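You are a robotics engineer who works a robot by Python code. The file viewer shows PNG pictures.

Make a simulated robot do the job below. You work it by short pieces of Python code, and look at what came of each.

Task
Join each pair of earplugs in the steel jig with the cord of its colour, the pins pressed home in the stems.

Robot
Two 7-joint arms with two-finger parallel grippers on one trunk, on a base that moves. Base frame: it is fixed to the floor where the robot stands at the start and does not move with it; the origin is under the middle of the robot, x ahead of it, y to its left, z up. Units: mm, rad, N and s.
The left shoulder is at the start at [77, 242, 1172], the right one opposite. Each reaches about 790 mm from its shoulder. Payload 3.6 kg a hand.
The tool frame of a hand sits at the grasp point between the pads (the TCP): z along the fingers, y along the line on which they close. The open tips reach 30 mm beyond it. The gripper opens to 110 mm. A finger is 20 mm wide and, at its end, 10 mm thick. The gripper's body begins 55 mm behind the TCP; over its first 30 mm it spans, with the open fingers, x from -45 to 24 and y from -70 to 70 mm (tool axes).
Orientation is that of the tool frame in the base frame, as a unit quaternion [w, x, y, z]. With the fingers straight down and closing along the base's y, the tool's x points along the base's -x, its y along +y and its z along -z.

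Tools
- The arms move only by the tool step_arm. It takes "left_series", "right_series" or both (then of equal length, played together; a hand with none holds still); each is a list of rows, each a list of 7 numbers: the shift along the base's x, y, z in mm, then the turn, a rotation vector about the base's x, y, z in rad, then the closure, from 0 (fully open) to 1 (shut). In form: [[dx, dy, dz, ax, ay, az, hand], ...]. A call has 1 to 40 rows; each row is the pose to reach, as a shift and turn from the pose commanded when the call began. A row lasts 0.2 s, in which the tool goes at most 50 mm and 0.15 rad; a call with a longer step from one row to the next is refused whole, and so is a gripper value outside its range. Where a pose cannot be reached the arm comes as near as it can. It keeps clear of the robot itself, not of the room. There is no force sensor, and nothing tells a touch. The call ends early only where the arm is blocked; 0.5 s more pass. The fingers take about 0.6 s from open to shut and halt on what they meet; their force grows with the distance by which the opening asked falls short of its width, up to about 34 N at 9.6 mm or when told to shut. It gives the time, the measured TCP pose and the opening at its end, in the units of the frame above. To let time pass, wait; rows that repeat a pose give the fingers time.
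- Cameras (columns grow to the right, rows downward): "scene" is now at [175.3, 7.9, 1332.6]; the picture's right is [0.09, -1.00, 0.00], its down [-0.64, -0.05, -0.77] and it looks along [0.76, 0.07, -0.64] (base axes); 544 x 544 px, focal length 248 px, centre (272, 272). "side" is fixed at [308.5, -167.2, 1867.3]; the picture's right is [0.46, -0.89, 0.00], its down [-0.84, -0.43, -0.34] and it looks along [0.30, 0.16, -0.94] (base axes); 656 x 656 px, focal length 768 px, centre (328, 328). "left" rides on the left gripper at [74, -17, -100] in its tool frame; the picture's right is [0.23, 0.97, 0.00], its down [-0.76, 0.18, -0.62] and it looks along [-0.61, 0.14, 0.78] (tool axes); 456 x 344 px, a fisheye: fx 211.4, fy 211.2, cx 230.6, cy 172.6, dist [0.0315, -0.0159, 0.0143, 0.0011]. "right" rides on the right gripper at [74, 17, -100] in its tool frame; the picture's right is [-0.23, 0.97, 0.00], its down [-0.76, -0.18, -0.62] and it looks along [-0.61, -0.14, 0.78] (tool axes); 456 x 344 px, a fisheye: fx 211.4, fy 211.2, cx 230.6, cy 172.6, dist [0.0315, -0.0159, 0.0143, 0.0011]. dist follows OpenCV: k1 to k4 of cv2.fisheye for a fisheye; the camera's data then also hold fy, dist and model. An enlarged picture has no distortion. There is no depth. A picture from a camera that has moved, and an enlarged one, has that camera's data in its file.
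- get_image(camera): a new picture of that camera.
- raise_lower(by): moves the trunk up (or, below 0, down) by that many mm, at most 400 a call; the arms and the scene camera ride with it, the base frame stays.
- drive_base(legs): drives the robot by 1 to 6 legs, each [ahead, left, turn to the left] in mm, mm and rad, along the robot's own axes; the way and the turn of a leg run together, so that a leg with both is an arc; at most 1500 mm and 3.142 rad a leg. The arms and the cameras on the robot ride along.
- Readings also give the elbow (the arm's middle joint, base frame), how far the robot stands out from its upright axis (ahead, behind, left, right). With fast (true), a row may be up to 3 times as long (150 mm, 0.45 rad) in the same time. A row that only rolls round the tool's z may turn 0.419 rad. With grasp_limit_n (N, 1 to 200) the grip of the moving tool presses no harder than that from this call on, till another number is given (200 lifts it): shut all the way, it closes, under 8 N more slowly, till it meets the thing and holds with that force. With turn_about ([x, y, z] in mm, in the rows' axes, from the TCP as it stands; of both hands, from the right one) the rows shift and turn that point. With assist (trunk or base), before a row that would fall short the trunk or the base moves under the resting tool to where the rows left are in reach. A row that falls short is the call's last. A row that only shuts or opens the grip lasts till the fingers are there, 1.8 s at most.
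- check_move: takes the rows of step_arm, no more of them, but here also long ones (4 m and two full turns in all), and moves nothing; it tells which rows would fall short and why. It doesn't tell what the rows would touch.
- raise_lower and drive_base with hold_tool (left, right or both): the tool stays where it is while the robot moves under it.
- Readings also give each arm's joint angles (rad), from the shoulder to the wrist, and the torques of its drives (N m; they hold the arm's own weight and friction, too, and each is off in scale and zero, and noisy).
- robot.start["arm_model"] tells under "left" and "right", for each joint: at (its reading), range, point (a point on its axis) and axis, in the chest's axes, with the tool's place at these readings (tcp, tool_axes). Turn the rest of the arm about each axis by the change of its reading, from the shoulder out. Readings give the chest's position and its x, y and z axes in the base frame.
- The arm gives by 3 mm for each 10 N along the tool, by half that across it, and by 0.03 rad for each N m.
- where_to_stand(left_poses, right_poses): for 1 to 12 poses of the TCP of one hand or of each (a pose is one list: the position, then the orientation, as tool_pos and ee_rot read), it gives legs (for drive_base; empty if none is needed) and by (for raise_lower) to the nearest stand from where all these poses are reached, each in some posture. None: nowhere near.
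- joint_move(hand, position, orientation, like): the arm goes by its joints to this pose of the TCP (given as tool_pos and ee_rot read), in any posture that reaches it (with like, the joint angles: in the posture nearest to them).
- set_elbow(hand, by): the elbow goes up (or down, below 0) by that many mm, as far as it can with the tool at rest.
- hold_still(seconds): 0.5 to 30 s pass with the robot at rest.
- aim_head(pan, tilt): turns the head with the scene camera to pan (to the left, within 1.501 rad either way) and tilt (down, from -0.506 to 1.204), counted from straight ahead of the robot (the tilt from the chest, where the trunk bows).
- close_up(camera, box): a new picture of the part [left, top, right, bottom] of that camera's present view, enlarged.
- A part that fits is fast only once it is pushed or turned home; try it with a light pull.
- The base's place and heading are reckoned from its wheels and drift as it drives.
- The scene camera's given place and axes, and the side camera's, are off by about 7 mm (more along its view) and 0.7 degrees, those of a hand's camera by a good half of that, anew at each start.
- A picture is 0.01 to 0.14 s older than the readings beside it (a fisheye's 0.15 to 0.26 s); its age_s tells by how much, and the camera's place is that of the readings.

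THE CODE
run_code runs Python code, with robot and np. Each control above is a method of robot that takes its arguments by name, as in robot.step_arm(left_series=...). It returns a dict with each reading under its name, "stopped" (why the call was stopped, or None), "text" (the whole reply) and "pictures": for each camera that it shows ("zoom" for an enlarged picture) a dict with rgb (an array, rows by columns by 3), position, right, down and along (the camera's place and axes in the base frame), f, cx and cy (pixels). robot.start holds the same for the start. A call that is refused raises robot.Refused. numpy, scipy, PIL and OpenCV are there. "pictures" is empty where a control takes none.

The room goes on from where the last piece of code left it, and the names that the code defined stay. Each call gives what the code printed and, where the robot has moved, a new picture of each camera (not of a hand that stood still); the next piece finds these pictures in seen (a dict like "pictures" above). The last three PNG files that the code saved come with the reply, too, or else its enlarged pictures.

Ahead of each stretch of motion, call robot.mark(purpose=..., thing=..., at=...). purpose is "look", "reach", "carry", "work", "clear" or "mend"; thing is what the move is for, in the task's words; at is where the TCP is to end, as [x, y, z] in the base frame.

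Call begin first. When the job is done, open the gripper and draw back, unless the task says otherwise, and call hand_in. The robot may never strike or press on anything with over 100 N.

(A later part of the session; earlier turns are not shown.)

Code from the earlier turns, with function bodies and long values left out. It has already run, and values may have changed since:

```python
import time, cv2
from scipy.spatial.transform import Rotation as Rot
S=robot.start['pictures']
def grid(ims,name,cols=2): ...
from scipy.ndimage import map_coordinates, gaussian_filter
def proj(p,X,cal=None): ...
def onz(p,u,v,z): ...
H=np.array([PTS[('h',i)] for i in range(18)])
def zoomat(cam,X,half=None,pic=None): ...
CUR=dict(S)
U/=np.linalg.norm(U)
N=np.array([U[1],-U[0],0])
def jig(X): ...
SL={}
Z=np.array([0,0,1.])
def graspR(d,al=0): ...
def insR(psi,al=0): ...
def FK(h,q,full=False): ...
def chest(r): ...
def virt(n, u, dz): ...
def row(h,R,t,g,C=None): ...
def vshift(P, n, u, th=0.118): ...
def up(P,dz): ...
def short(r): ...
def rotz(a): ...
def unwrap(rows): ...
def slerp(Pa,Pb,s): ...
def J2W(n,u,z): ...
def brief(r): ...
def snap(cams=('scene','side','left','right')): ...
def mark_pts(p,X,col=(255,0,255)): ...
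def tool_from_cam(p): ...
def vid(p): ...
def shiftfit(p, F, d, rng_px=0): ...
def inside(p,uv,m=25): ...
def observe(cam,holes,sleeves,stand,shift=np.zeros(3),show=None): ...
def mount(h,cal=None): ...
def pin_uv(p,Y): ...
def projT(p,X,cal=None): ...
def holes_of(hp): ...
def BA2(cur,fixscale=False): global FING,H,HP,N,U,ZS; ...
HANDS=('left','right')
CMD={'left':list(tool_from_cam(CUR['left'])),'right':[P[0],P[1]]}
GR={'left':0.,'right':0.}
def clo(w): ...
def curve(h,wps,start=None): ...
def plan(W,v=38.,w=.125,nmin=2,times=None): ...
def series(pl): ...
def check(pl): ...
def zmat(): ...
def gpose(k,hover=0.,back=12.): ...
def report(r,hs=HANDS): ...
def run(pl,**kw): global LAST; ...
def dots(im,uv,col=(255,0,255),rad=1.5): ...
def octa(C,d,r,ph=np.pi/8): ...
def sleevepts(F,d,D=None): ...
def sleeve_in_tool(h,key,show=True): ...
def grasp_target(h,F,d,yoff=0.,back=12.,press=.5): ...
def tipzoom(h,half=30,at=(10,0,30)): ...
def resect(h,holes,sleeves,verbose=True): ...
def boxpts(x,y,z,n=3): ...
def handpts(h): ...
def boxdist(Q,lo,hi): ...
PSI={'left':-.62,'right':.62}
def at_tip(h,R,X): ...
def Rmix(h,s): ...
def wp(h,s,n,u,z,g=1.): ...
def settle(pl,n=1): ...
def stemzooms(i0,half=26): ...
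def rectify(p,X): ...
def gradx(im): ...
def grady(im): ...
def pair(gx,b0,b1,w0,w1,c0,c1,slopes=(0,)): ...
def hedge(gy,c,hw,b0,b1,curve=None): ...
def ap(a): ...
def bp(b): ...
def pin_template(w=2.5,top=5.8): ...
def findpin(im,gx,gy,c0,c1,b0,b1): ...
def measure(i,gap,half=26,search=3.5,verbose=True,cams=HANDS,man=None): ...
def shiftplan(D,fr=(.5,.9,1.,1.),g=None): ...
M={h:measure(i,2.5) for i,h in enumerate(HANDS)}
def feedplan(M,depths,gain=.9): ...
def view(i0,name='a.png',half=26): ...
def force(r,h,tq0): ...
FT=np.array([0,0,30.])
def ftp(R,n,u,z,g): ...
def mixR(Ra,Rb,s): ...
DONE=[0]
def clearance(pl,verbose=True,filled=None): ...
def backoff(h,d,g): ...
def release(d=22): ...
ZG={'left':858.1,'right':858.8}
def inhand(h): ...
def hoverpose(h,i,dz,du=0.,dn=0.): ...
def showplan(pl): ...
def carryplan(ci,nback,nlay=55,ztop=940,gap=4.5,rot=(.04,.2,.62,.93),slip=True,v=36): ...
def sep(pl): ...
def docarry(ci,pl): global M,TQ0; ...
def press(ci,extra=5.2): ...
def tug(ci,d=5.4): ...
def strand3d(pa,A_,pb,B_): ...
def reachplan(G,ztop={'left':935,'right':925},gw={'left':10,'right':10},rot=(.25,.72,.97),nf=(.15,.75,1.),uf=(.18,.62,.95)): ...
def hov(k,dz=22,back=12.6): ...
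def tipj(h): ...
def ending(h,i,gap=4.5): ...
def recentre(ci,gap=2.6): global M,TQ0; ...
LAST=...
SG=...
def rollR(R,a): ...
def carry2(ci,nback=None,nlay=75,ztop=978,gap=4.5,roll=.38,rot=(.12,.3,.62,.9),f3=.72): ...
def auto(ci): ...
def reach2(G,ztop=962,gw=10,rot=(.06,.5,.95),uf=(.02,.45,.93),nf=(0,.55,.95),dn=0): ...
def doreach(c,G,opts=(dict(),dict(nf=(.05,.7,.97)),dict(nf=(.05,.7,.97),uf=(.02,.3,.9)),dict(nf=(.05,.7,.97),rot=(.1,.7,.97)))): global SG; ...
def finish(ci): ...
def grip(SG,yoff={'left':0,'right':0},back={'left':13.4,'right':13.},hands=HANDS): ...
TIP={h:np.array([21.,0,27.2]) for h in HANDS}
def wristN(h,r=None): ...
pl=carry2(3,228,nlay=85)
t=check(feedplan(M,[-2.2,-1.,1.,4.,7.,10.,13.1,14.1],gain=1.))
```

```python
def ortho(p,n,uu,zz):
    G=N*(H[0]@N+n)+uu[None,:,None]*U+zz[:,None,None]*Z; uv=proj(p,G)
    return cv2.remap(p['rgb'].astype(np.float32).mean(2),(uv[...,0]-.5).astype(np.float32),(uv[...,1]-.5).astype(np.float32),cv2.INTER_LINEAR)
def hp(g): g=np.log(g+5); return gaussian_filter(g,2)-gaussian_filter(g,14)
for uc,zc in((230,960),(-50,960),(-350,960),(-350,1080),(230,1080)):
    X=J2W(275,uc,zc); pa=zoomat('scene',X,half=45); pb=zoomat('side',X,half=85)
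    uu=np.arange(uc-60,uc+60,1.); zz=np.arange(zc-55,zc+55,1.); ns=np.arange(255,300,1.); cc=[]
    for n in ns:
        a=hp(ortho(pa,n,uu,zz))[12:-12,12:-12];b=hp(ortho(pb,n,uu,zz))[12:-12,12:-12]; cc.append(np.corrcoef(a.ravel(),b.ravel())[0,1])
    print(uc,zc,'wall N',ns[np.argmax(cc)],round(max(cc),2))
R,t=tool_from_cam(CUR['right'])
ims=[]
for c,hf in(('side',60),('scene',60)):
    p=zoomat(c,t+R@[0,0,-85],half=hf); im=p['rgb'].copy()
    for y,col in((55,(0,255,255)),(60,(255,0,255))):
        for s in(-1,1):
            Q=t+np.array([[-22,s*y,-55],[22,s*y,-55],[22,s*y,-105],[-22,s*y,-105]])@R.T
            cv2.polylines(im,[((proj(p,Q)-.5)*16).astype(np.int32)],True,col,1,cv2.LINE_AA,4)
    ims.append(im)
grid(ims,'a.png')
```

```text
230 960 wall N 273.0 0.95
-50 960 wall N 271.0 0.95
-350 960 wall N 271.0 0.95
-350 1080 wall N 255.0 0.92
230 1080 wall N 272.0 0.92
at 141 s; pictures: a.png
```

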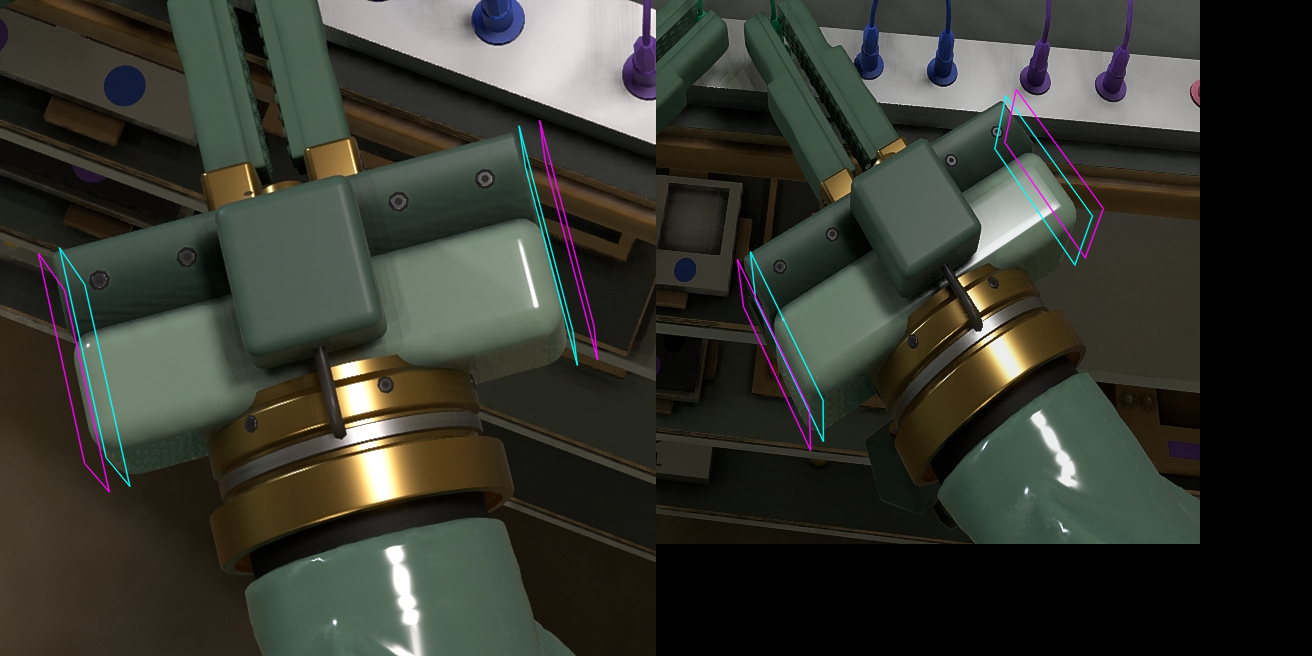

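```python
print('knuckles',jig(onz(S['side'],132,112,1095)),jig(onz(S['side'],132,112,1070)),jig(onz(S['side'],615,279,1095)),jig(onz(S['side'],615,279,1070)))
r=release()
ROLL={'left':.07,'right':.125}
def gposeR(k,roll,hover=0.,back=13.,Fd=None):
    F,d=Fd or SL[k]; R=rollR(graspR(d),roll); zs=27+10*np.sin(roll)
    return R,F-R@[back,0,zs]-R[:,2]*hover
def cycle_rows(h,ci,g,gh):
    R0,t0=CMD[h]; n0,u0,z0=jig(t0+R0@FT); Rg=g[0]; n1,u1,z1=jig(gh[1]+Rg@FT); s=1 if h=='left' else -1; i=2*ci+(h=='right'); Ri=insR(PSI[h]); ue=jig(H[i])[1]+s*14
    seq=[ftp(mixR(R0,Rg,a),n0+(n1-n0)*b,u0+(u1-u0)*c,z,0) for a,b,c,z in((.06,0,.02,948),(.28,.25,.2,960),(.5,.55,.45,962),(.75,.8,.72,935),(.95,.95,.93,z1+48))]+[(*gh,0),(*g,0)]
    seq+=[ftp(mixR(Rg,Ri,a),n,u1+(ue-u1)*c,z,0) for a,n,c,z in((.02,n1-12,.01,925),(.3,120,.13,978),(.46,100,.42,978),(.62,85,.72,978),(.9,24,1,945))]
    seq+=[(*hoverpose(h,i,34),0),(*hoverpose(h,i,-14),0)]
    return unwrap([row(h,*x) for x in seq])
for h in HANDS:
    k=('white',h); print(h,robot.check_move(**{h+'_series':cycle_rows(h,7,gposeR(k,ROLL[h]),gposeR(k,ROLL[h],22))})['text'])
```

```text
knuckles [ 210.83  200.79 1095.  ] [ 224.96  213.96 1070.  ] [ 196.86 -384.29 1095.  ] [ 210.53 -390.13 1070.  ]
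rows 3 stopped None t 142.2
left cmd [-39.92  62.13 873.4 ] read-cmd [1.48 1.69 1.  ] cam-cmd [0.36 1.28 1.06] rot mrad [ 1.  4. -1.] w 10.3 q [-0.22  0.54 -0.45  2.15 -2.09 -0.01  2.37] elb [-432.  338.  908.]
right cmd [-39.37 -24.24 876.16] read-cmd [-0.35  0.09  0.84] cam-cmd [-0.47 -0.06  1.18] rot mrad [-1.  0. -1.] w 9.8 q [-0.1   0.17 -0.71  2.02 -0.63 -0.21  0.68] elb [-414. -329.  867.]
left left hand would fall short: row 13, 14 (row 13: the arm would meet the other arm; short by 32.0 mm and 0.122 rad; the last pose is in reach with the trunk moved by -100.0 mm; with assist the robot looks for a place from which the rows are in reach)
right every row is in reach
at 142 s; pictures: scene, right, left, side
```

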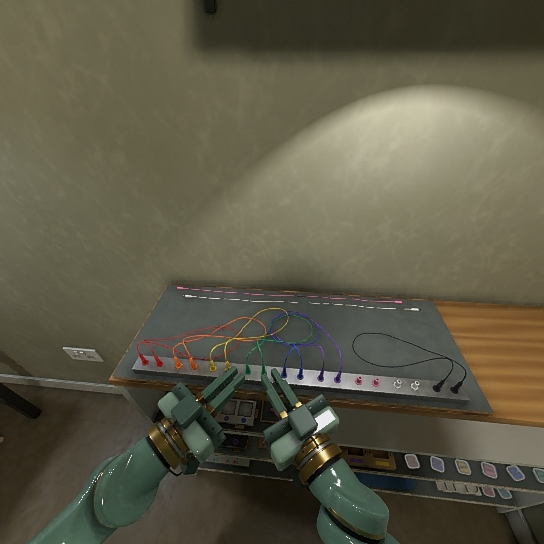

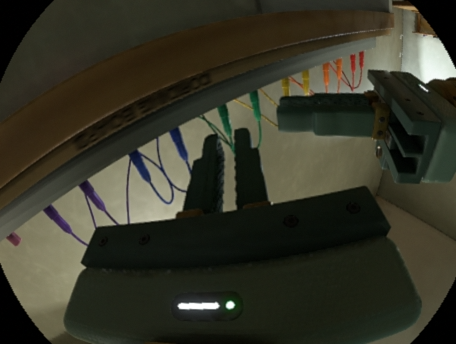

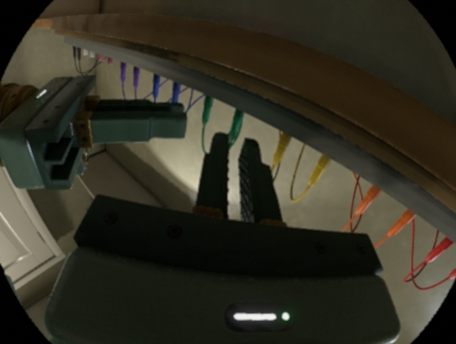

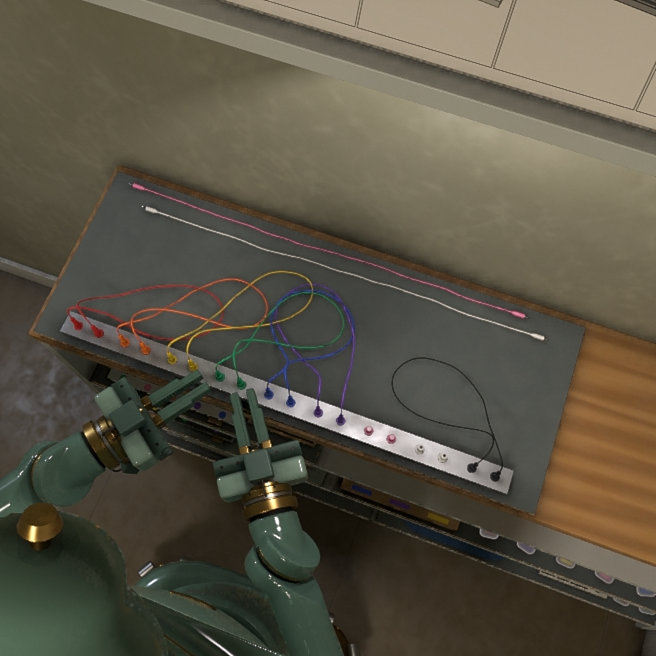

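```python
rows={h+'_series':cycle_rows(h,7,gposeR(('white',h),ROLL[h]),gposeR(('white',h),ROLL[h],22)) for h in HANDS}
print(robot.check_move(**rows)['text'])
```

```text
every row is in reach
at 142 s; pictures: scene, side
```

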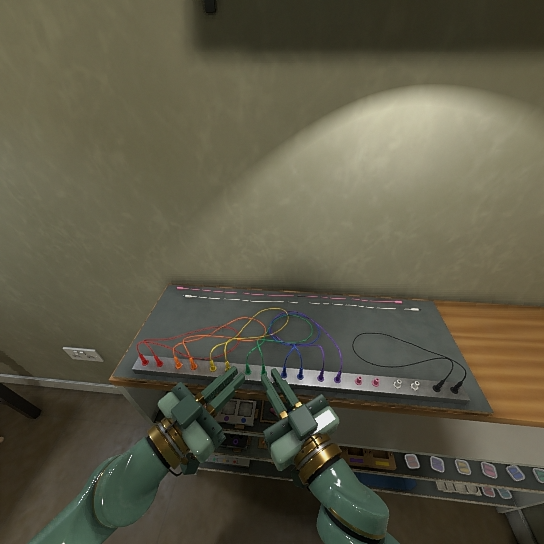

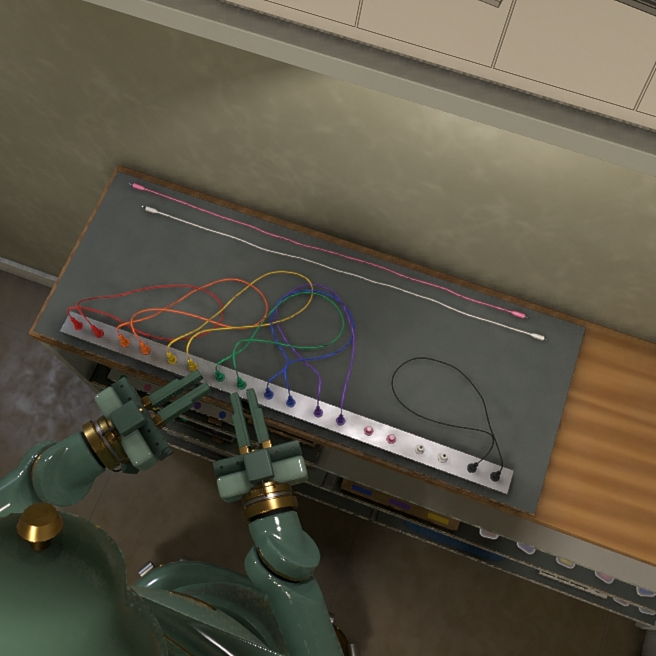

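```python
def wallgap(pl):
    out={}
    for h in pl:
        hp_=handpts(h); Pp=np.vstack([boxpts((-24,24),(-56,56),(-108,-55)),hp_['cam'],hp_['wrist'],boxpts((-10,10),(-15,15),(-55,30))])
        w=[271-jig(t+Pp@R.T)[:,0].max() for R,t,g in pl[h]]; out[h]=(round(min(w),1),int(np.argmin(w)))
    print('wall gap',out); return min(v[0] for v in out.values())
BIAS={'left':.3*N+.5*U+1.0*Z,'right':.6*N-.6*U+.0*Z}
G={}
for h in HANDS:
    R,t=gposeR(('white',h),ROLL[h],22); G[h]=(R,t-BIAS[h])
pl=reach2(G,nf=(0,.5,.9)); clearance(pl); wg=wallgap(pl); t=check(pl); print(t)
if t.startswith('every') and wg>7:
    robot.mark(purpose='reach',thing='white cord, both ends',at=[float(a) for a in gposeR(('white','left'),ROLL['left'])[1]])
    r=run(pl); SG={h:sleeve_in_tool(h,('white',h)) for h in G}; grid([SG[h][2] for h in G],'a.png')
```

```text
(table plugs arcs wall) {'l-fing': '20@19 15@0 5@2 53', 'l-body': '36@0 41@0 33@4 13', 'l-wrist': '84@0 108@0 76@6 30', 'l-cam': '70@0 76@6 17@7 75', 'r-fing': '21@19 17@0 5@2 49', 'r-body': '38@0 41@0 33@4 14', 'r-wrist': '85@0 108@0 96@4 35', 'r-cam': '70@0 74@6 39@9 76'}
hand gap 54 0
wall gap {'left': (np.float64(13.9), 19), 'right': (np.float64(14.2), 19)}
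every row is in reach
rows 21 stopped None t 146.6
left cmd [205.   232.97 881.89] read-cmd [0.47 1.02 1.51] cam-cmd [-0.03  0.96  1.84] rot mrad [-1.  1. -4.] w 10.3 q [ 1.38  0.53 -1.2   0.99 -2.52  1.8   1.41] elb [ -85.  323. 1084.]
right cmd [ 207.88 -355.79  883.14] read-cmd [ 0.35  1.47 -0.24] cam-cmd [-0.8   0.8  -1.49] rot mrad [ 2.  1. -3.] w 9.8 q [ 1.33  0.58 -1.13  1.04  1.68 -1.77 -0.63] elb [ -90. -441. 1075.]
('white', 'left') map [208.74 246.47 833.31] seen [209.31 246.26 833.31] in tool [12.42  0.83 50.58] [ 1.   -0.01 -0.  ] 0.81
('white', 'right') map [ 214.88 -369.39  833.31] seen [ 214.51 -365.07  833.31] in tool [10.18 -1.28 48.88] [ 0.99 -0.1   0.01] 0.45
at 147 s; pictures: scene, right, left, side, a.png
```

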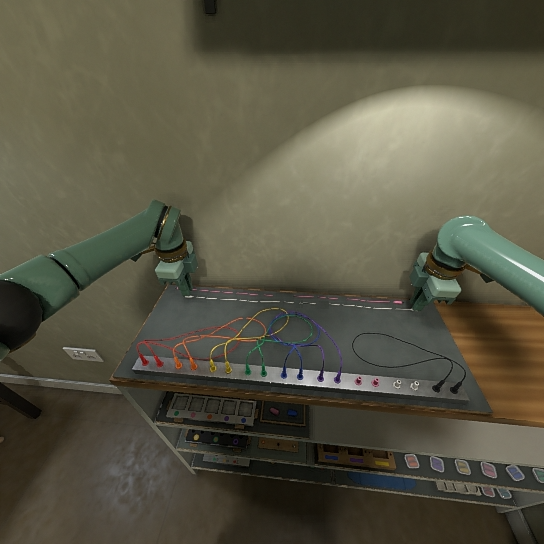

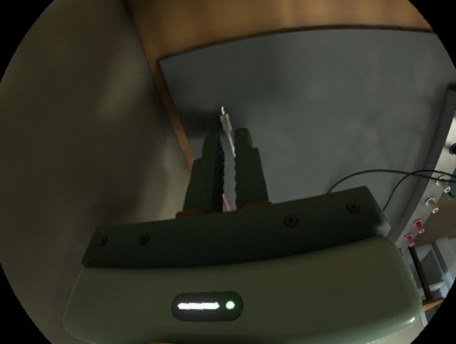

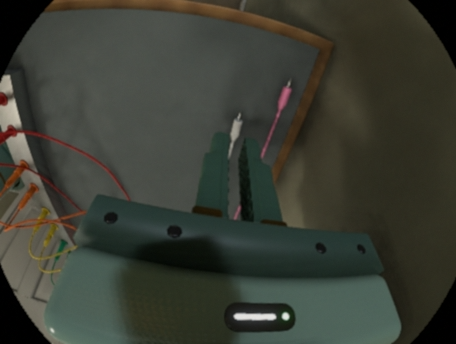

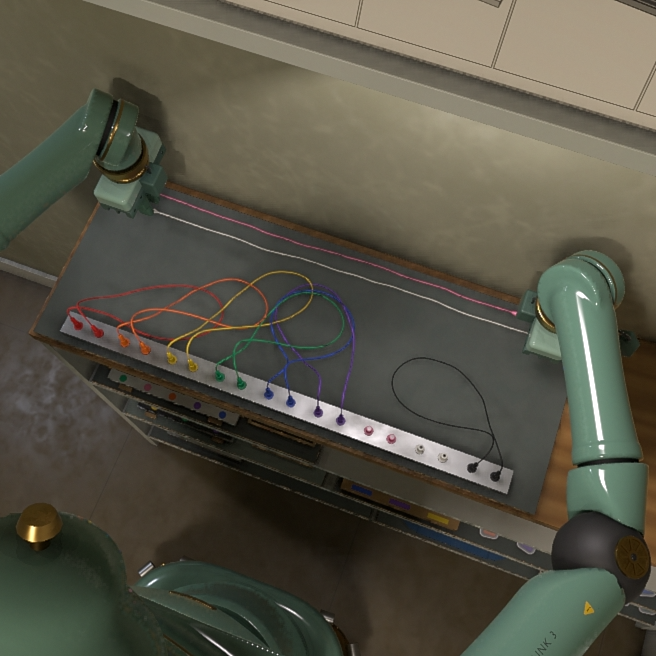

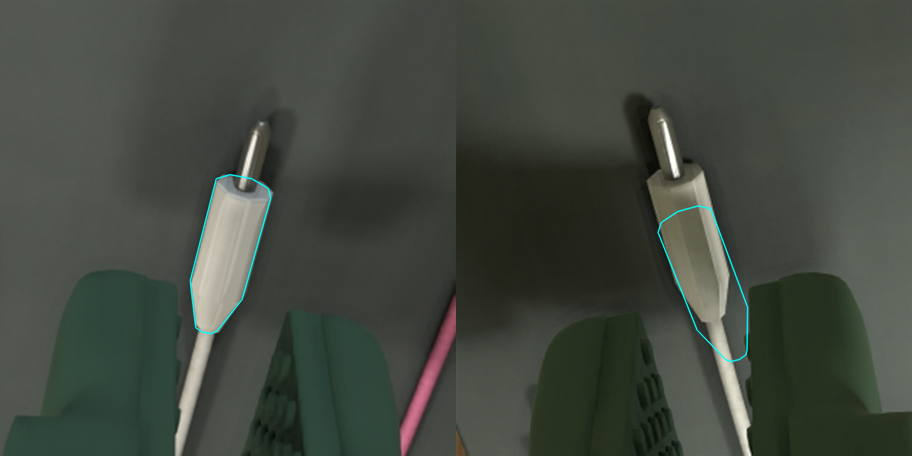

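```python
F,d=SL[('white','right')]; p=zoomat('right',F-6*d,half=32); F=onz(p,221.5,178,ZS); d=F-onz(p,257,318,ZS); L=np.linalg.norm(d); d/=L; SG['right']=(F,d,None)
R,t=tool_from_cam(CUR['right']); print(jig(F),L,R.T@(F-t),R.T@d)
def gripR(SG,roll,back):
    pl={}
    for h in HANDS:
        Ra,ta=tool_from_cam(CUR[h]); Rg,tg=gposeR(None,roll[h],0,back[h],SG[h][:2])
        dyaw=Rot.from_matrix(Rg@Ra.T).as_rotvec()[2]; Rn=rotz(dyaw)@CMD[h][0]
        t=CMD[h][1]+CMD[h][0]@[0,0,27]+(tg+Rg@[0,0,27]-ta-Ra@[0,0,27])-Rn@[0,0,27]
        t[2]=ZG[h]+30*(np.cos(roll[h])-1)+10*np.sin(roll[h]); dz=CMD[h][1][2]-t[2]
        pl[h]=[(Rn,t-Rn[:,2]*dz*f,GR[h]) for f in(.72,.36,.1,0)]+[(Rn,t,1.)]
    if wallgap(pl)>5: return run(pl,grasp_limit_n=30)
r=gripR(SG,ROLL,{'left':13.8,'right':13.4})
grid([inhand(h) for h in HANDS],'a.png',2)
```

```text
[ 214.05 -370.15  833.31] 17.720339476139394 [15.26 -0.8  48.81] [ 1.    0.01 -0.  ]
wall gap {'left': (np.float64(11.3), 3), 'right': (np.float64(10.9), 3)}
rows 5 stopped None t 148.3
left cmd [207.48 231.54 858.73] read-cmd [-1.38  1.07  1.97] cam-cmd [-0.08 -0.21  3.03] rot mrad [-1. -1. -1.] w 5.3 q [ 1.35  0.49 -1.19  0.93 -2.52  1.75  1.42] elb [ -82.  314. 1079.]
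right cmd [ 211.4  -357.57  859.81] read-cmd [ 0.35 -1.01  2.09] cam-cmd [-0.25 -1.65  0.93] rot mrad [-0.  3. -6.] w 4.8 q [ 1.31  0.54 -1.13  0.97  1.64 -1.72 -0.68] elb [ -90. -435. 1072.]
at 148 s; pictures: scene, right, left, side, a.png
```

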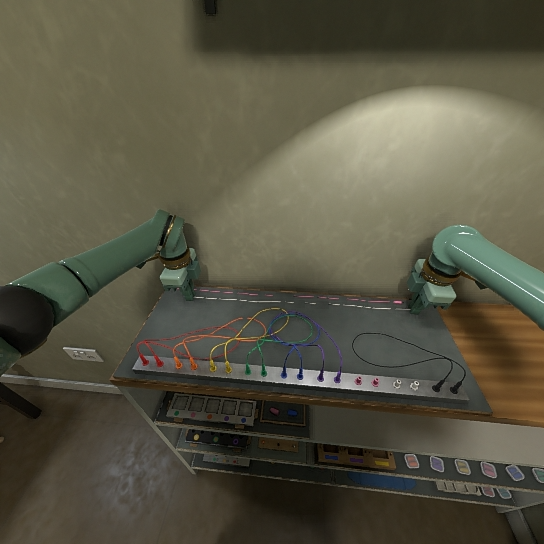

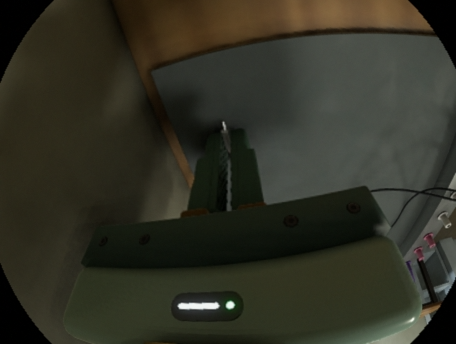

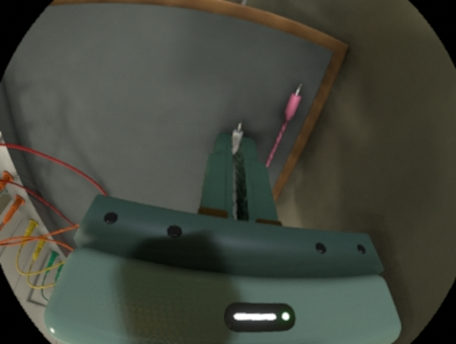

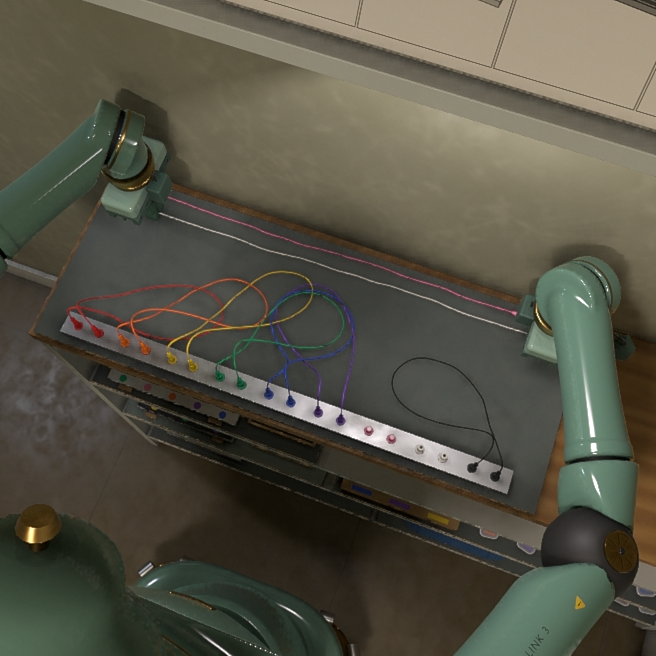

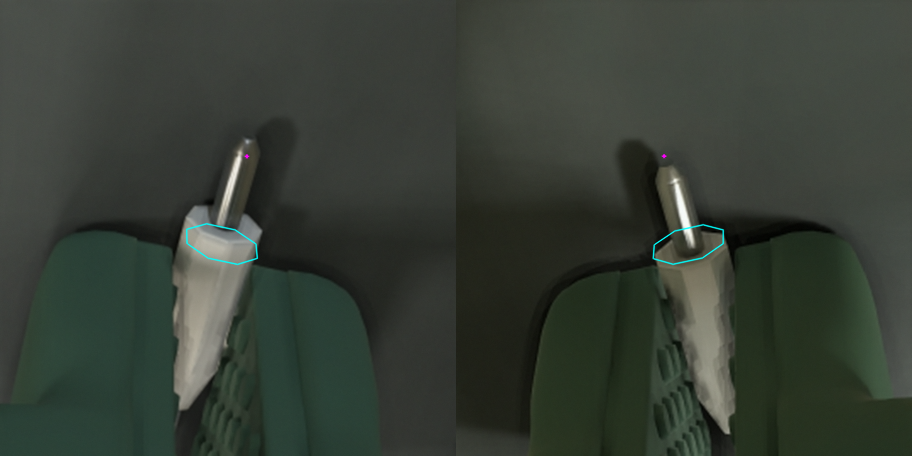

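```python
TIP['left']=np.array([21.8,0,27.9]); TIP['right']=np.array([19.6,0,28.2])
BIAS={'left':-1.*N+1.4*U+1.0*Z,'right':-.8*N-.9*U+.1*Z}
pl=carry2(7,None,nlay=100,ztop=990,rot=(.1,.25,.58,.88),f3=.76); wg=wallgap(pl); clearance(pl); showplan(pl); print(check(pl))
```

```text
wall gap {'left': (np.float64(11.3), 0), 'right': (np.float64(10.9), 1)}
(table plugs arcs wall) {'l-fing': '0@0 15@26 50@26 51', 'l-body': '34@26 23@26 11@21 11', 'l-wrist': '68@26 91@26 72@20 28', 'l-cam': '49@21 65@20 24@18 73', 'r-fing': '0@0 14@26 8@21 45', 'r-body': '33@26 28@26 29@21 10', 'r-wrist': '68@26 100@25 90@19 31', 'r-cam': '48@21 69@20 50@18 73'}
hand gap 29 26
[209. 253. 832.] [ 215. -377.  833.] ; [209. 252. 855.] [ 215. -376.  856.] ; [197. 248. 927.] [ 202. -372.  927.] ; [161. 222. 974.] [ 163. -363.  974.] ; [132. 179. 990.] [ 132. -351.  990.] ; [122. 115. 989.] [ 122. -343.  989.] ; [117.  33. 989.] [ 116. -334.  989.] ; [110. -51. 989.] [ 110. -326.  989.] ; [  99. -123.  990.] [  99. -317.  990.] ; [  68. -188.  978.] [  68. -309.  978.] ; [  29. -235.  950.] [  29. -300.  950.] ; [   3. -251.  897.] [   3. -287.  898.] ; [   1. -254.  872.] [   1. -284.  873.] ; [   1. -254.  867.] [   1. -284.  868.] ; 
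left hand would fall short: row 17, 18, 19, 20, 21, 22, 23, 24, 25, 26, 27, 28 (row 17: joint 5, 7 at its end (1 is at the shoulder); short by 20.0 mm and 0.052 rad; another posture of the arm reaches the last pose; with assist the robot looks for a place from which the rows are in reach)
at 148 s; pictures: scene, side
```

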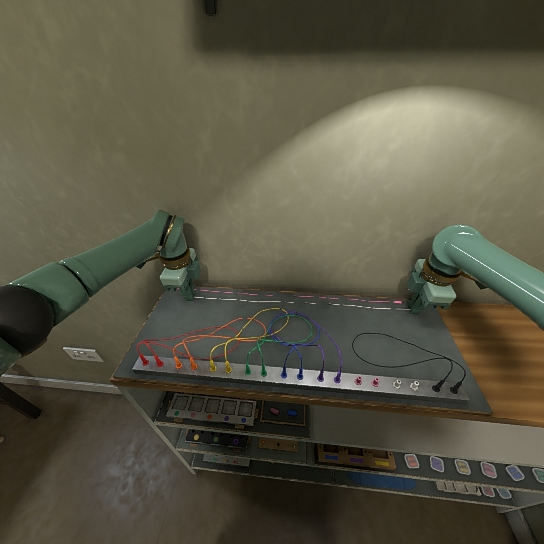

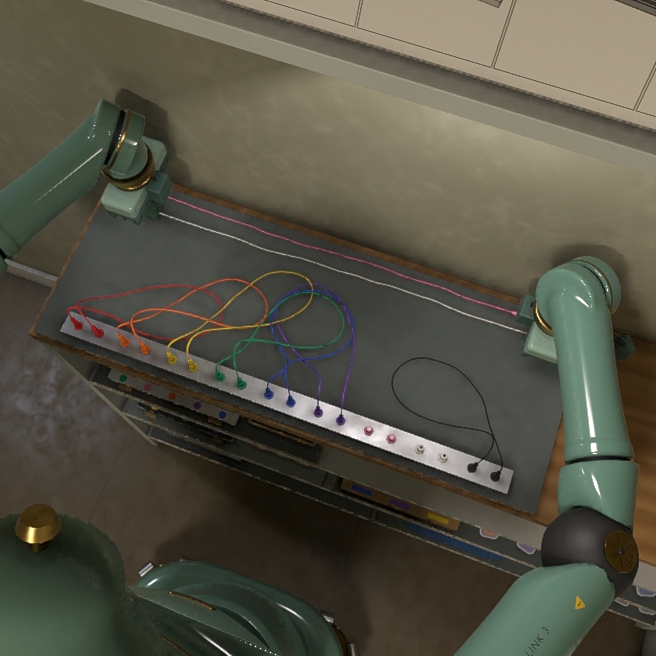

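```python
res=[]
for rot in((.1,.3,.62,.9),(.1,.4,.75,.95),(.1,.5,.85,.97),(.1,.15,.45,.85),(.1,.6,.9,1.)):
    for nlay,zt in((85,978),(85,1000),(120,1000)):
        pl=carry2(7,None,nlay=nlay,ztop=zt,rot=rot,f3=.72); t=robot.check_move(**series(pl)); print(rot,nlay,zt,len(pl['left']),short(t)[-60:])
```

```text
(0.1, 0.3, 0.62, 0.9) 85 978 29  23, 24, 25, 26, 27, 28, 29|joint 5, 7 at its end |9.0 0.017
(0.1, 0.3, 0.62, 0.9) 85 1000 29  23, 24, 25, 26, 27, 28, 29|joint 5, 7 at its end |8.0 0.017
(0.1, 0.3, 0.62, 0.9) 120 1000 30 24, 25, 26, 27, 28, 29, 30|joint 5, 7 at its end |12.0 0.035
(0.1, 0.4, 0.75, 0.95) 85 978 31 25, 26, 27, 28, 29, 30, 31|joint 5, 7 at its end |20.0 0.035
(0.1, 0.4, 0.75, 0.95) 85 1000 31 25, 26, 27, 28, 29, 30, 31|joint 5, 7 at its end |22.0 0.035
(0.1, 0.4, 0.75, 0.95) 120 1000 32 26, 27, 28, 29, 30, 31, 32|joint 5, 7 at its end |26.0 0.052
(0.1, 0.5, 0.85, 0.97) 85 978 33 27, 28, 29, 30, 31, 32, 33|joint 5, 7 at its end |12.0 0.017
(0.1, 0.5, 0.85, 0.97) 85 1000 33 27, 28, 29, 30, 31, 32, 33|joint 5, 7 at its end |16.0 0.035
(0.1, 0.5, 0.85, 0.97) 120 1000 33 27, 28, 29, 30, 31, 32, 33|joint 5, 7 at its end |10.0 0.017
(0.1, 0.15, 0.45, 0.85) 85 978 30  24, 25, 26, 27, 28, 29, 30|joint 5, 7 at its end |20.0 0.07
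(0.1, 0.15, 0.45, 0.85) 85 1000 31 25, 26, 27, 28, 29, 30, 31|joint 5, 7 at its end |23.0 0.087
(0.1, 0.15, 0.45, 0.85) 120 1000 30  24, 25, 26, 27, 28, 29, 30|joint 5, 7 at its end |5.0 0.017
(0.1, 0.6, 0.9, 1.0) 85 978 35 8, 29, 30, 31, 32, 33, 34, 35|joint 5 at its end |23.0 0.035
(0.1, 0.6, 0.9, 1.0) 85 1000 35 29, 30, 31, 32, 33, 34, 35|joint 5, 7 at its end |34.0 0.052
(0.1, 0.6, 0.9, 1.0) 120 1000 35 ok
at 148 s; pictures: scene, side
```

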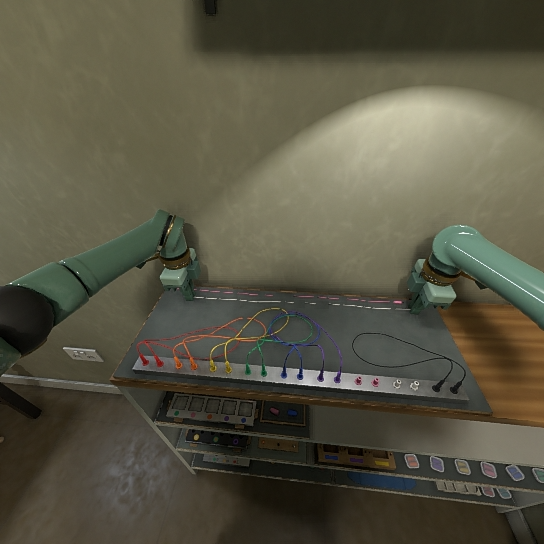

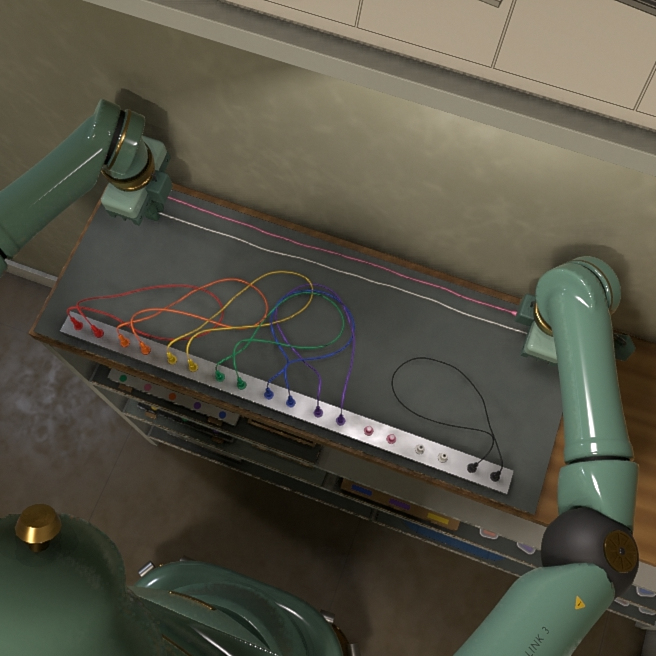

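```python
def carry3(ci,p1,a1,p2,a2,zt=1005,nl=110,gap=4.5,uA=130):
    W={}
    for k,h in enumerate(HANDS):
        s=1 if h=='left' else -1; n0,u0,z0=tipj(h); u1=jig(H[2*ci+k])[1]; R0=CMD[h][0]; Ri=insR(PSI[h]); ue=u1+s*14
        P_=lambda R,n,u,z:(*at_tip(h,R,J2W(n,u,z)),1.)
        Rb=rollR(R0,.08); w=[P_(R0,n0-2,u0-s*1.5,z0+22)]
        if h=='left':
            R1=insR(p1,a1); w+=[P_(mixR(R0,R1,.25),n0-22,u0-14,930),P_(R1,nl+25,uA,zt),P_(insR(p2,a2),nl-10,ue+130,zt+8),P_(insR(-.66,.12),26,ue+6,962)]
        else:
            w+=[P_(mixR(R0,Ri,.12),n0-22,u0+3,925),P_(mixR(R0,Ri,.4),nl+25,u0+15,zt-20),P_(mixR(R0,Ri,.68),nl-10,(u0+3*ue)/4-10,zt-20),P_(mixR(R0,Ri,.92),24,ue,950)]
        w+=[(*hoverpose(h,2*ci+k,36,s*3,2),1.),(*hoverpose(h,2*ci+k,gap),1.)]; W[h]=w
    return settle(plan(W,v=40,w=.13,times=[2,1.5,1,1,1,1.5,3]))
for p1 in(-.9,-1.15):
    for a1 in(.45,.15):
        for p2,a2 in((-.8,.2),(-1.,.2),(-.8,0)):
            pl=carry3(7,p1,a1,p2,a2); t=robot.check_move(**series(pl)); print(p1,a1,p2,a2,len(pl['left']),short(t)[-50:])
```

```text
-0.9 0.45 -0.8 0.2 33 ok
-0.9 0.45 -1.0 0.2 33 ok
-0.9 0.45 -0.8 0 33 ok
-0.9 0.15 -0.8 0.2 37 ok
-0.9 0.15 -1.0 0.2 37 ok
-0.9 0.15 -0.8 0 36 ok
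-1.15 0.45 -0.8 0.2 32 ok
-1.15 0.45 -1.0 0.2 32 ok
-1.15 0.45 -0.8 0 32 ok
-1.15 0.15 -0.8 0.2 36 ok
-1.15 0.15 -1.0 0.2 36 ok
-1.15 0.15 -0.8 0 35 ok
at 148 s; pictures: scene, side
```

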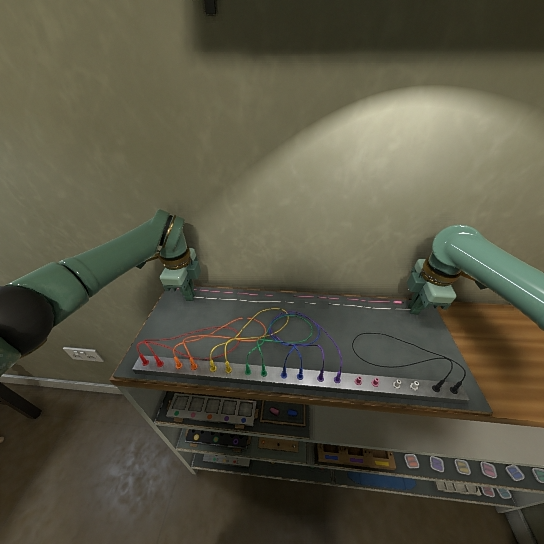

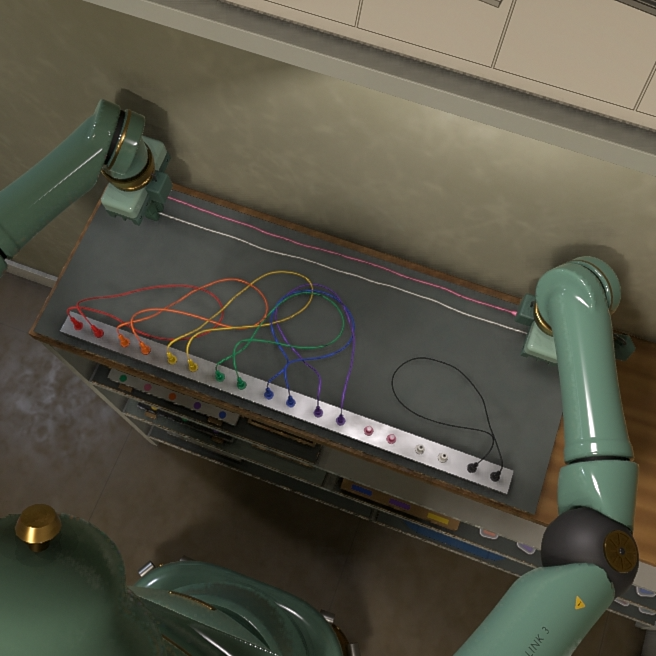

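```python
pl=carry3(7,-1.02,.42,-.88,.25,zt=1012); wg=wallgap(pl); clearance(pl); showplan(pl)
def arcgap(pl,part='cam'):
    out=[]
    for h in pl:
        Pp=handpts(h)[part]; out.append(min(boxdist(jig(t+Pp@R.T),(-4,jig(H[2*c+1])[1]-8,830),(45,jig(H[2*c])[1]+8,935)) for R,t,g in pl[h] for c in DONE))
    return min(out)
print(arcgap(pl))
if wg>7 and arcgap(pl)>8: docarry(7,pl)
```

```text
wall gap {'left': (np.float64(11.4), 0), 'right': (np.float64(10.9), 0)}
(table plugs arcs wall) {'l-fing': '0@0 15@31 50@31 51', 'l-body': '34@31 23@31 19@26 11', 'l-wrist': '68@31 91@31 76@23 28', 'l-cam': '48@26 72@25 23@22 73', 'r-fing': '0@0 14@31 12@26 46', 'r-body': '33@31 28@31 27@25 10', 'r-wrist': '68@31 100@30 89@23 31', 'r-cam': '47@26 67@24 47@22 73'}
hand gap 29 31
[209. 253. 832.] [ 215. -377.  833.] ; [207. 252. 852.] [ 213. -376.  853.] ; [194. 244. 910.] [ 200. -375.  907.] ; [179. 231. 947.] [ 184. -372.  940.] ; [165. 209. 972.] [ 170. -370.  963.] ; [153. 180. 994.] [ 155. -367.  980.] ; [ 141.  148. 1008.] [ 142. -364.  990.] ; [ 130.  111. 1014.] [ 130. -360.  992.] ; [ 122.   44. 1017.] [ 122. -352.  992.] ; [ 113.  -36. 1019.] [ 113. -340.  992.] ; [ 100. -108. 1020.] [ 100. -329.  992.] ; [  72. -171. 1007.] [  71. -316.  982.] ; [  35. -223.  974.] [  33. -303.  959.] ; [   8. -247.  919.] [   8. -290.  917.] ; [   2. -253.  882.] [   2. -285.  883.] ; [   1. -254.  867.] [   1. -284.  868.] ; [   1. -254.  867.] [   1. -284.  868.] ; 
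23.789807396696638
(table plugs arcs wall) {'l-fing': '0@0 15@31 50@31 51', 'l-body': '34@31 23@31 19@26 11', 'l-wrist': '68@31 91@31 76@23 28', 'l-cam': '48@26 72@25 23@22 73', 'r-fing': '0@0 14@31 12@26 46', 'r-body': '33@31 28@31 27@25 10', 'r-wrist': '68@31 100@30 89@23 31', 'r-cam': '47@26 67@24 47@22 73'}
hand gap 29 31
slack [ 0.6  1.9  2.9  5.4 10.2 15.8 23.  32.1 42.7 54.6 67.4]
every row is in reach
rows 33 stopped None t 156.5
left cmd [ -21.71 -238.03  888.55] read-cmd [ 0.75  1.63 -0.05] cam-cmd [0.73 0.22 1.28] rot mrad [ 5.  1. -0.] w 5.3 q [ 1.23 -0.14 -2.1   1.61 -0.13 -1.65  2.45] elb [ -92.  123. 1014.]
right cmd [ -22.15 -300.32  887.25] read-cmd [ 0.86 -0.19 -0.65] cam-cmd [-0.11 -1.03 -1.32] rot mrad [6. 7. 4.] w 4.8 q [-0.36  0.46  0.11  2.08  2.19 -0.57 -1.43] elb [-462. -438.  915.]
  14 left stem c 0.02 w 7.49 top -0.90 | pin c 0.34 tip 3.50 slope 0.00 score 1.91
  14 right stem c 0.02 w 7.25 top 0.49 | pin c 1.28 tip 1.68 slope 0.04 score 2.44
hole 14 pin minus hole: N 0.97 U -0.84 z 3.27 [5.09 1.45] lean N 0.04 U -0.02
  15 left stem c -0.16 w 7.49 top -0.29 | pin c 0.34 tip 4.82 slope 0.00 score 2.34
  15 right stem c -0.06 w 7.45 top 1.14 | pin c 0.23 tip 2.54 slope 0.00 score 2.80
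hole 15 pin minus hole: N -0.24 U -0.45 z 3.38 [5.32 1.44] lean N -0.00 U -0.00
at 157 s; pictures: scene, right, left, side, a.png, b.png
```

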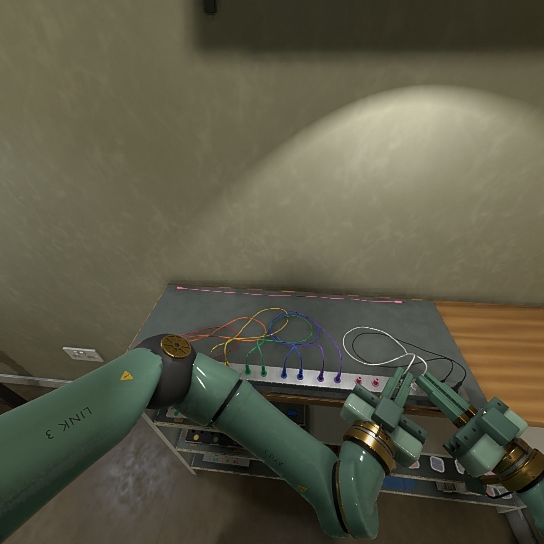

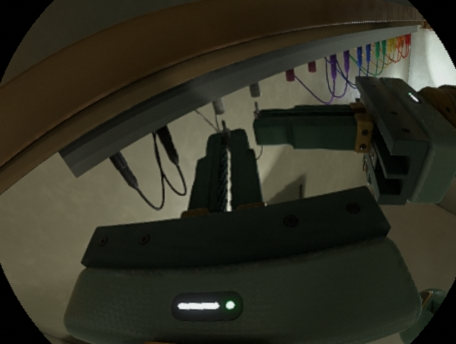

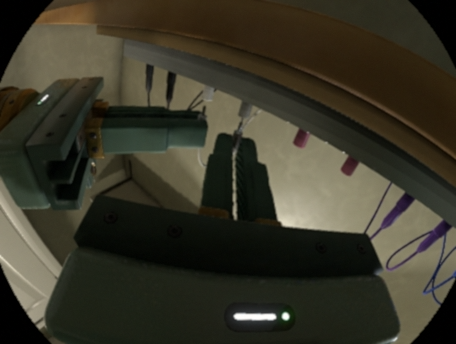

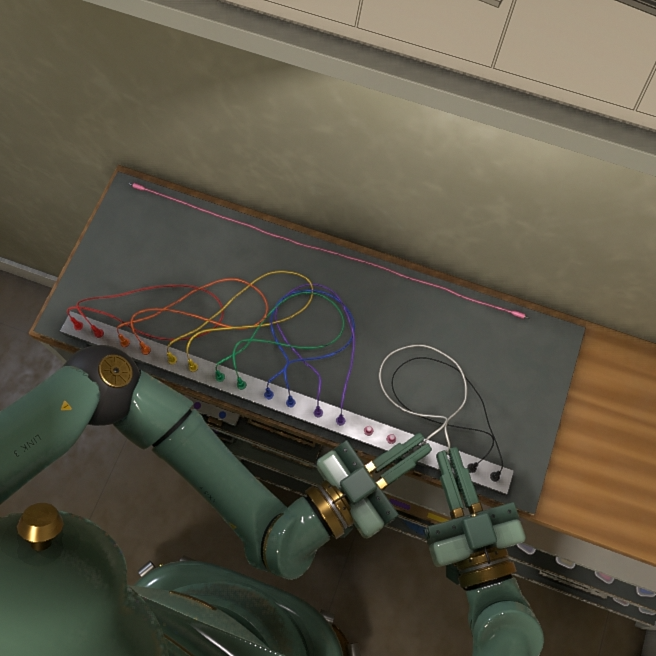

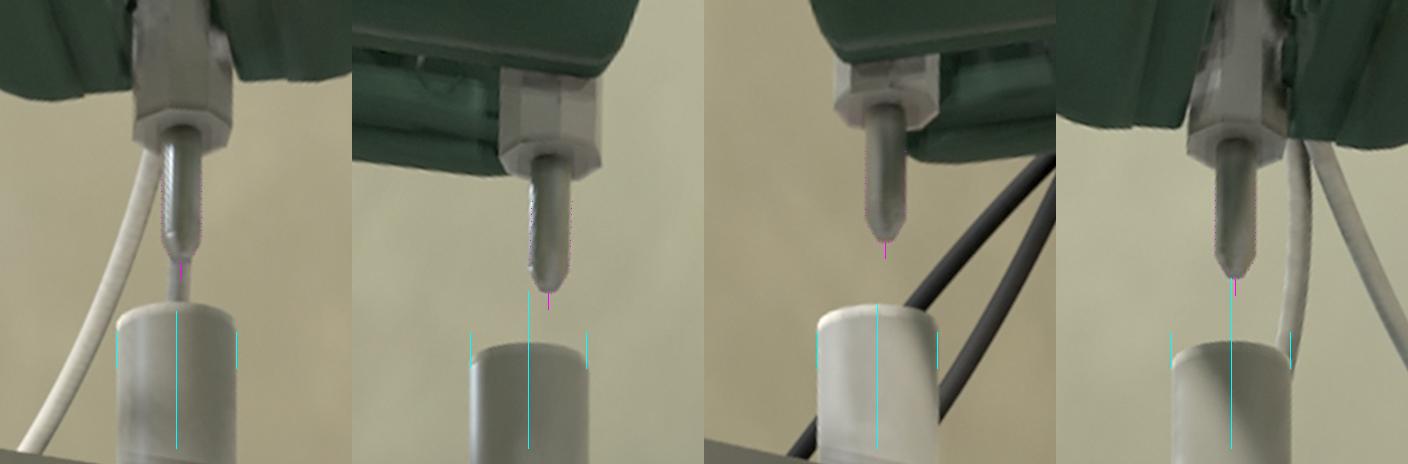

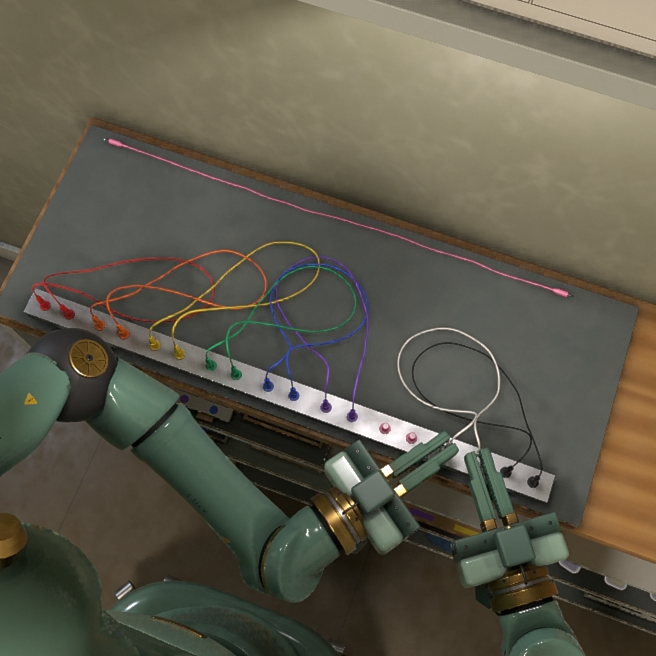

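```python
M['left'][0][2]=4.7; M['right'][0][2]=5.4
t=check(feedplan(M,[-2.2,-1.,1.,4.,7.,10.,13.1,14.1],gain=1.)); print(t)
if t.startswith('every'): finish(7)
```

```text
every row is in reach
rows 9 stopped None t 158.4
left cmd [ -22.68 -237.19  869.75] read-cmd [0.3  0.66 5.95] cam-cmd [0.61 0.13 6.84] rot mrad [ -2. -16.  -0.] w 5.3 q [ 1.17 -0.13 -2.1   1.55 -0.21 -1.62  2.45] elb [-102.  126.  997.]
right cmd [ -21.92 -299.87  867.75] read-cmd [ 1.66 -0.36  5.35] cam-cmd [ 1.25 -1.25  6.01] rot mrad [14. -8.  3.] w 4.8 q [-0.34  0.4   0.12  2.02  2.23 -0.64 -1.49] elb [-464. -421.  908.]
force on hand {'left': array([ 6.4, -4.2,  9.3]), 'right': array([ 1.7, -0.6, 11. ])}
rows 3 stopped None t 159.2
left cmd [ -22.68 -237.19  876.35] read-cmd [1.21 1.56 1.75] cam-cmd [ 0.56 -0.75  1.27] rot mrad [ 6.  4. -1.] w 5.3 q [ 1.18 -0.13 -2.09  1.58 -0.19 -1.62  2.43] elb [-99. 124. 997.]
right cmd [ -21.92 -299.87  874.35] read-cmd [ 0.94 -0.48 -0.35] cam-cmd [ 0.11 -1.56  0.4 ] rot mrad [0. 4. 4.] w 4.8 q [-0.35  0.43  0.12  2.04  2.2  -0.61 -1.47] elb [-465. -426.  910.]
force on hand [array([-0.7,  1.2, -2.7]), array([ 0.8,  1.4, -3.3])]
at 159 s; pictures: scene, right, left, side, a.png
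```

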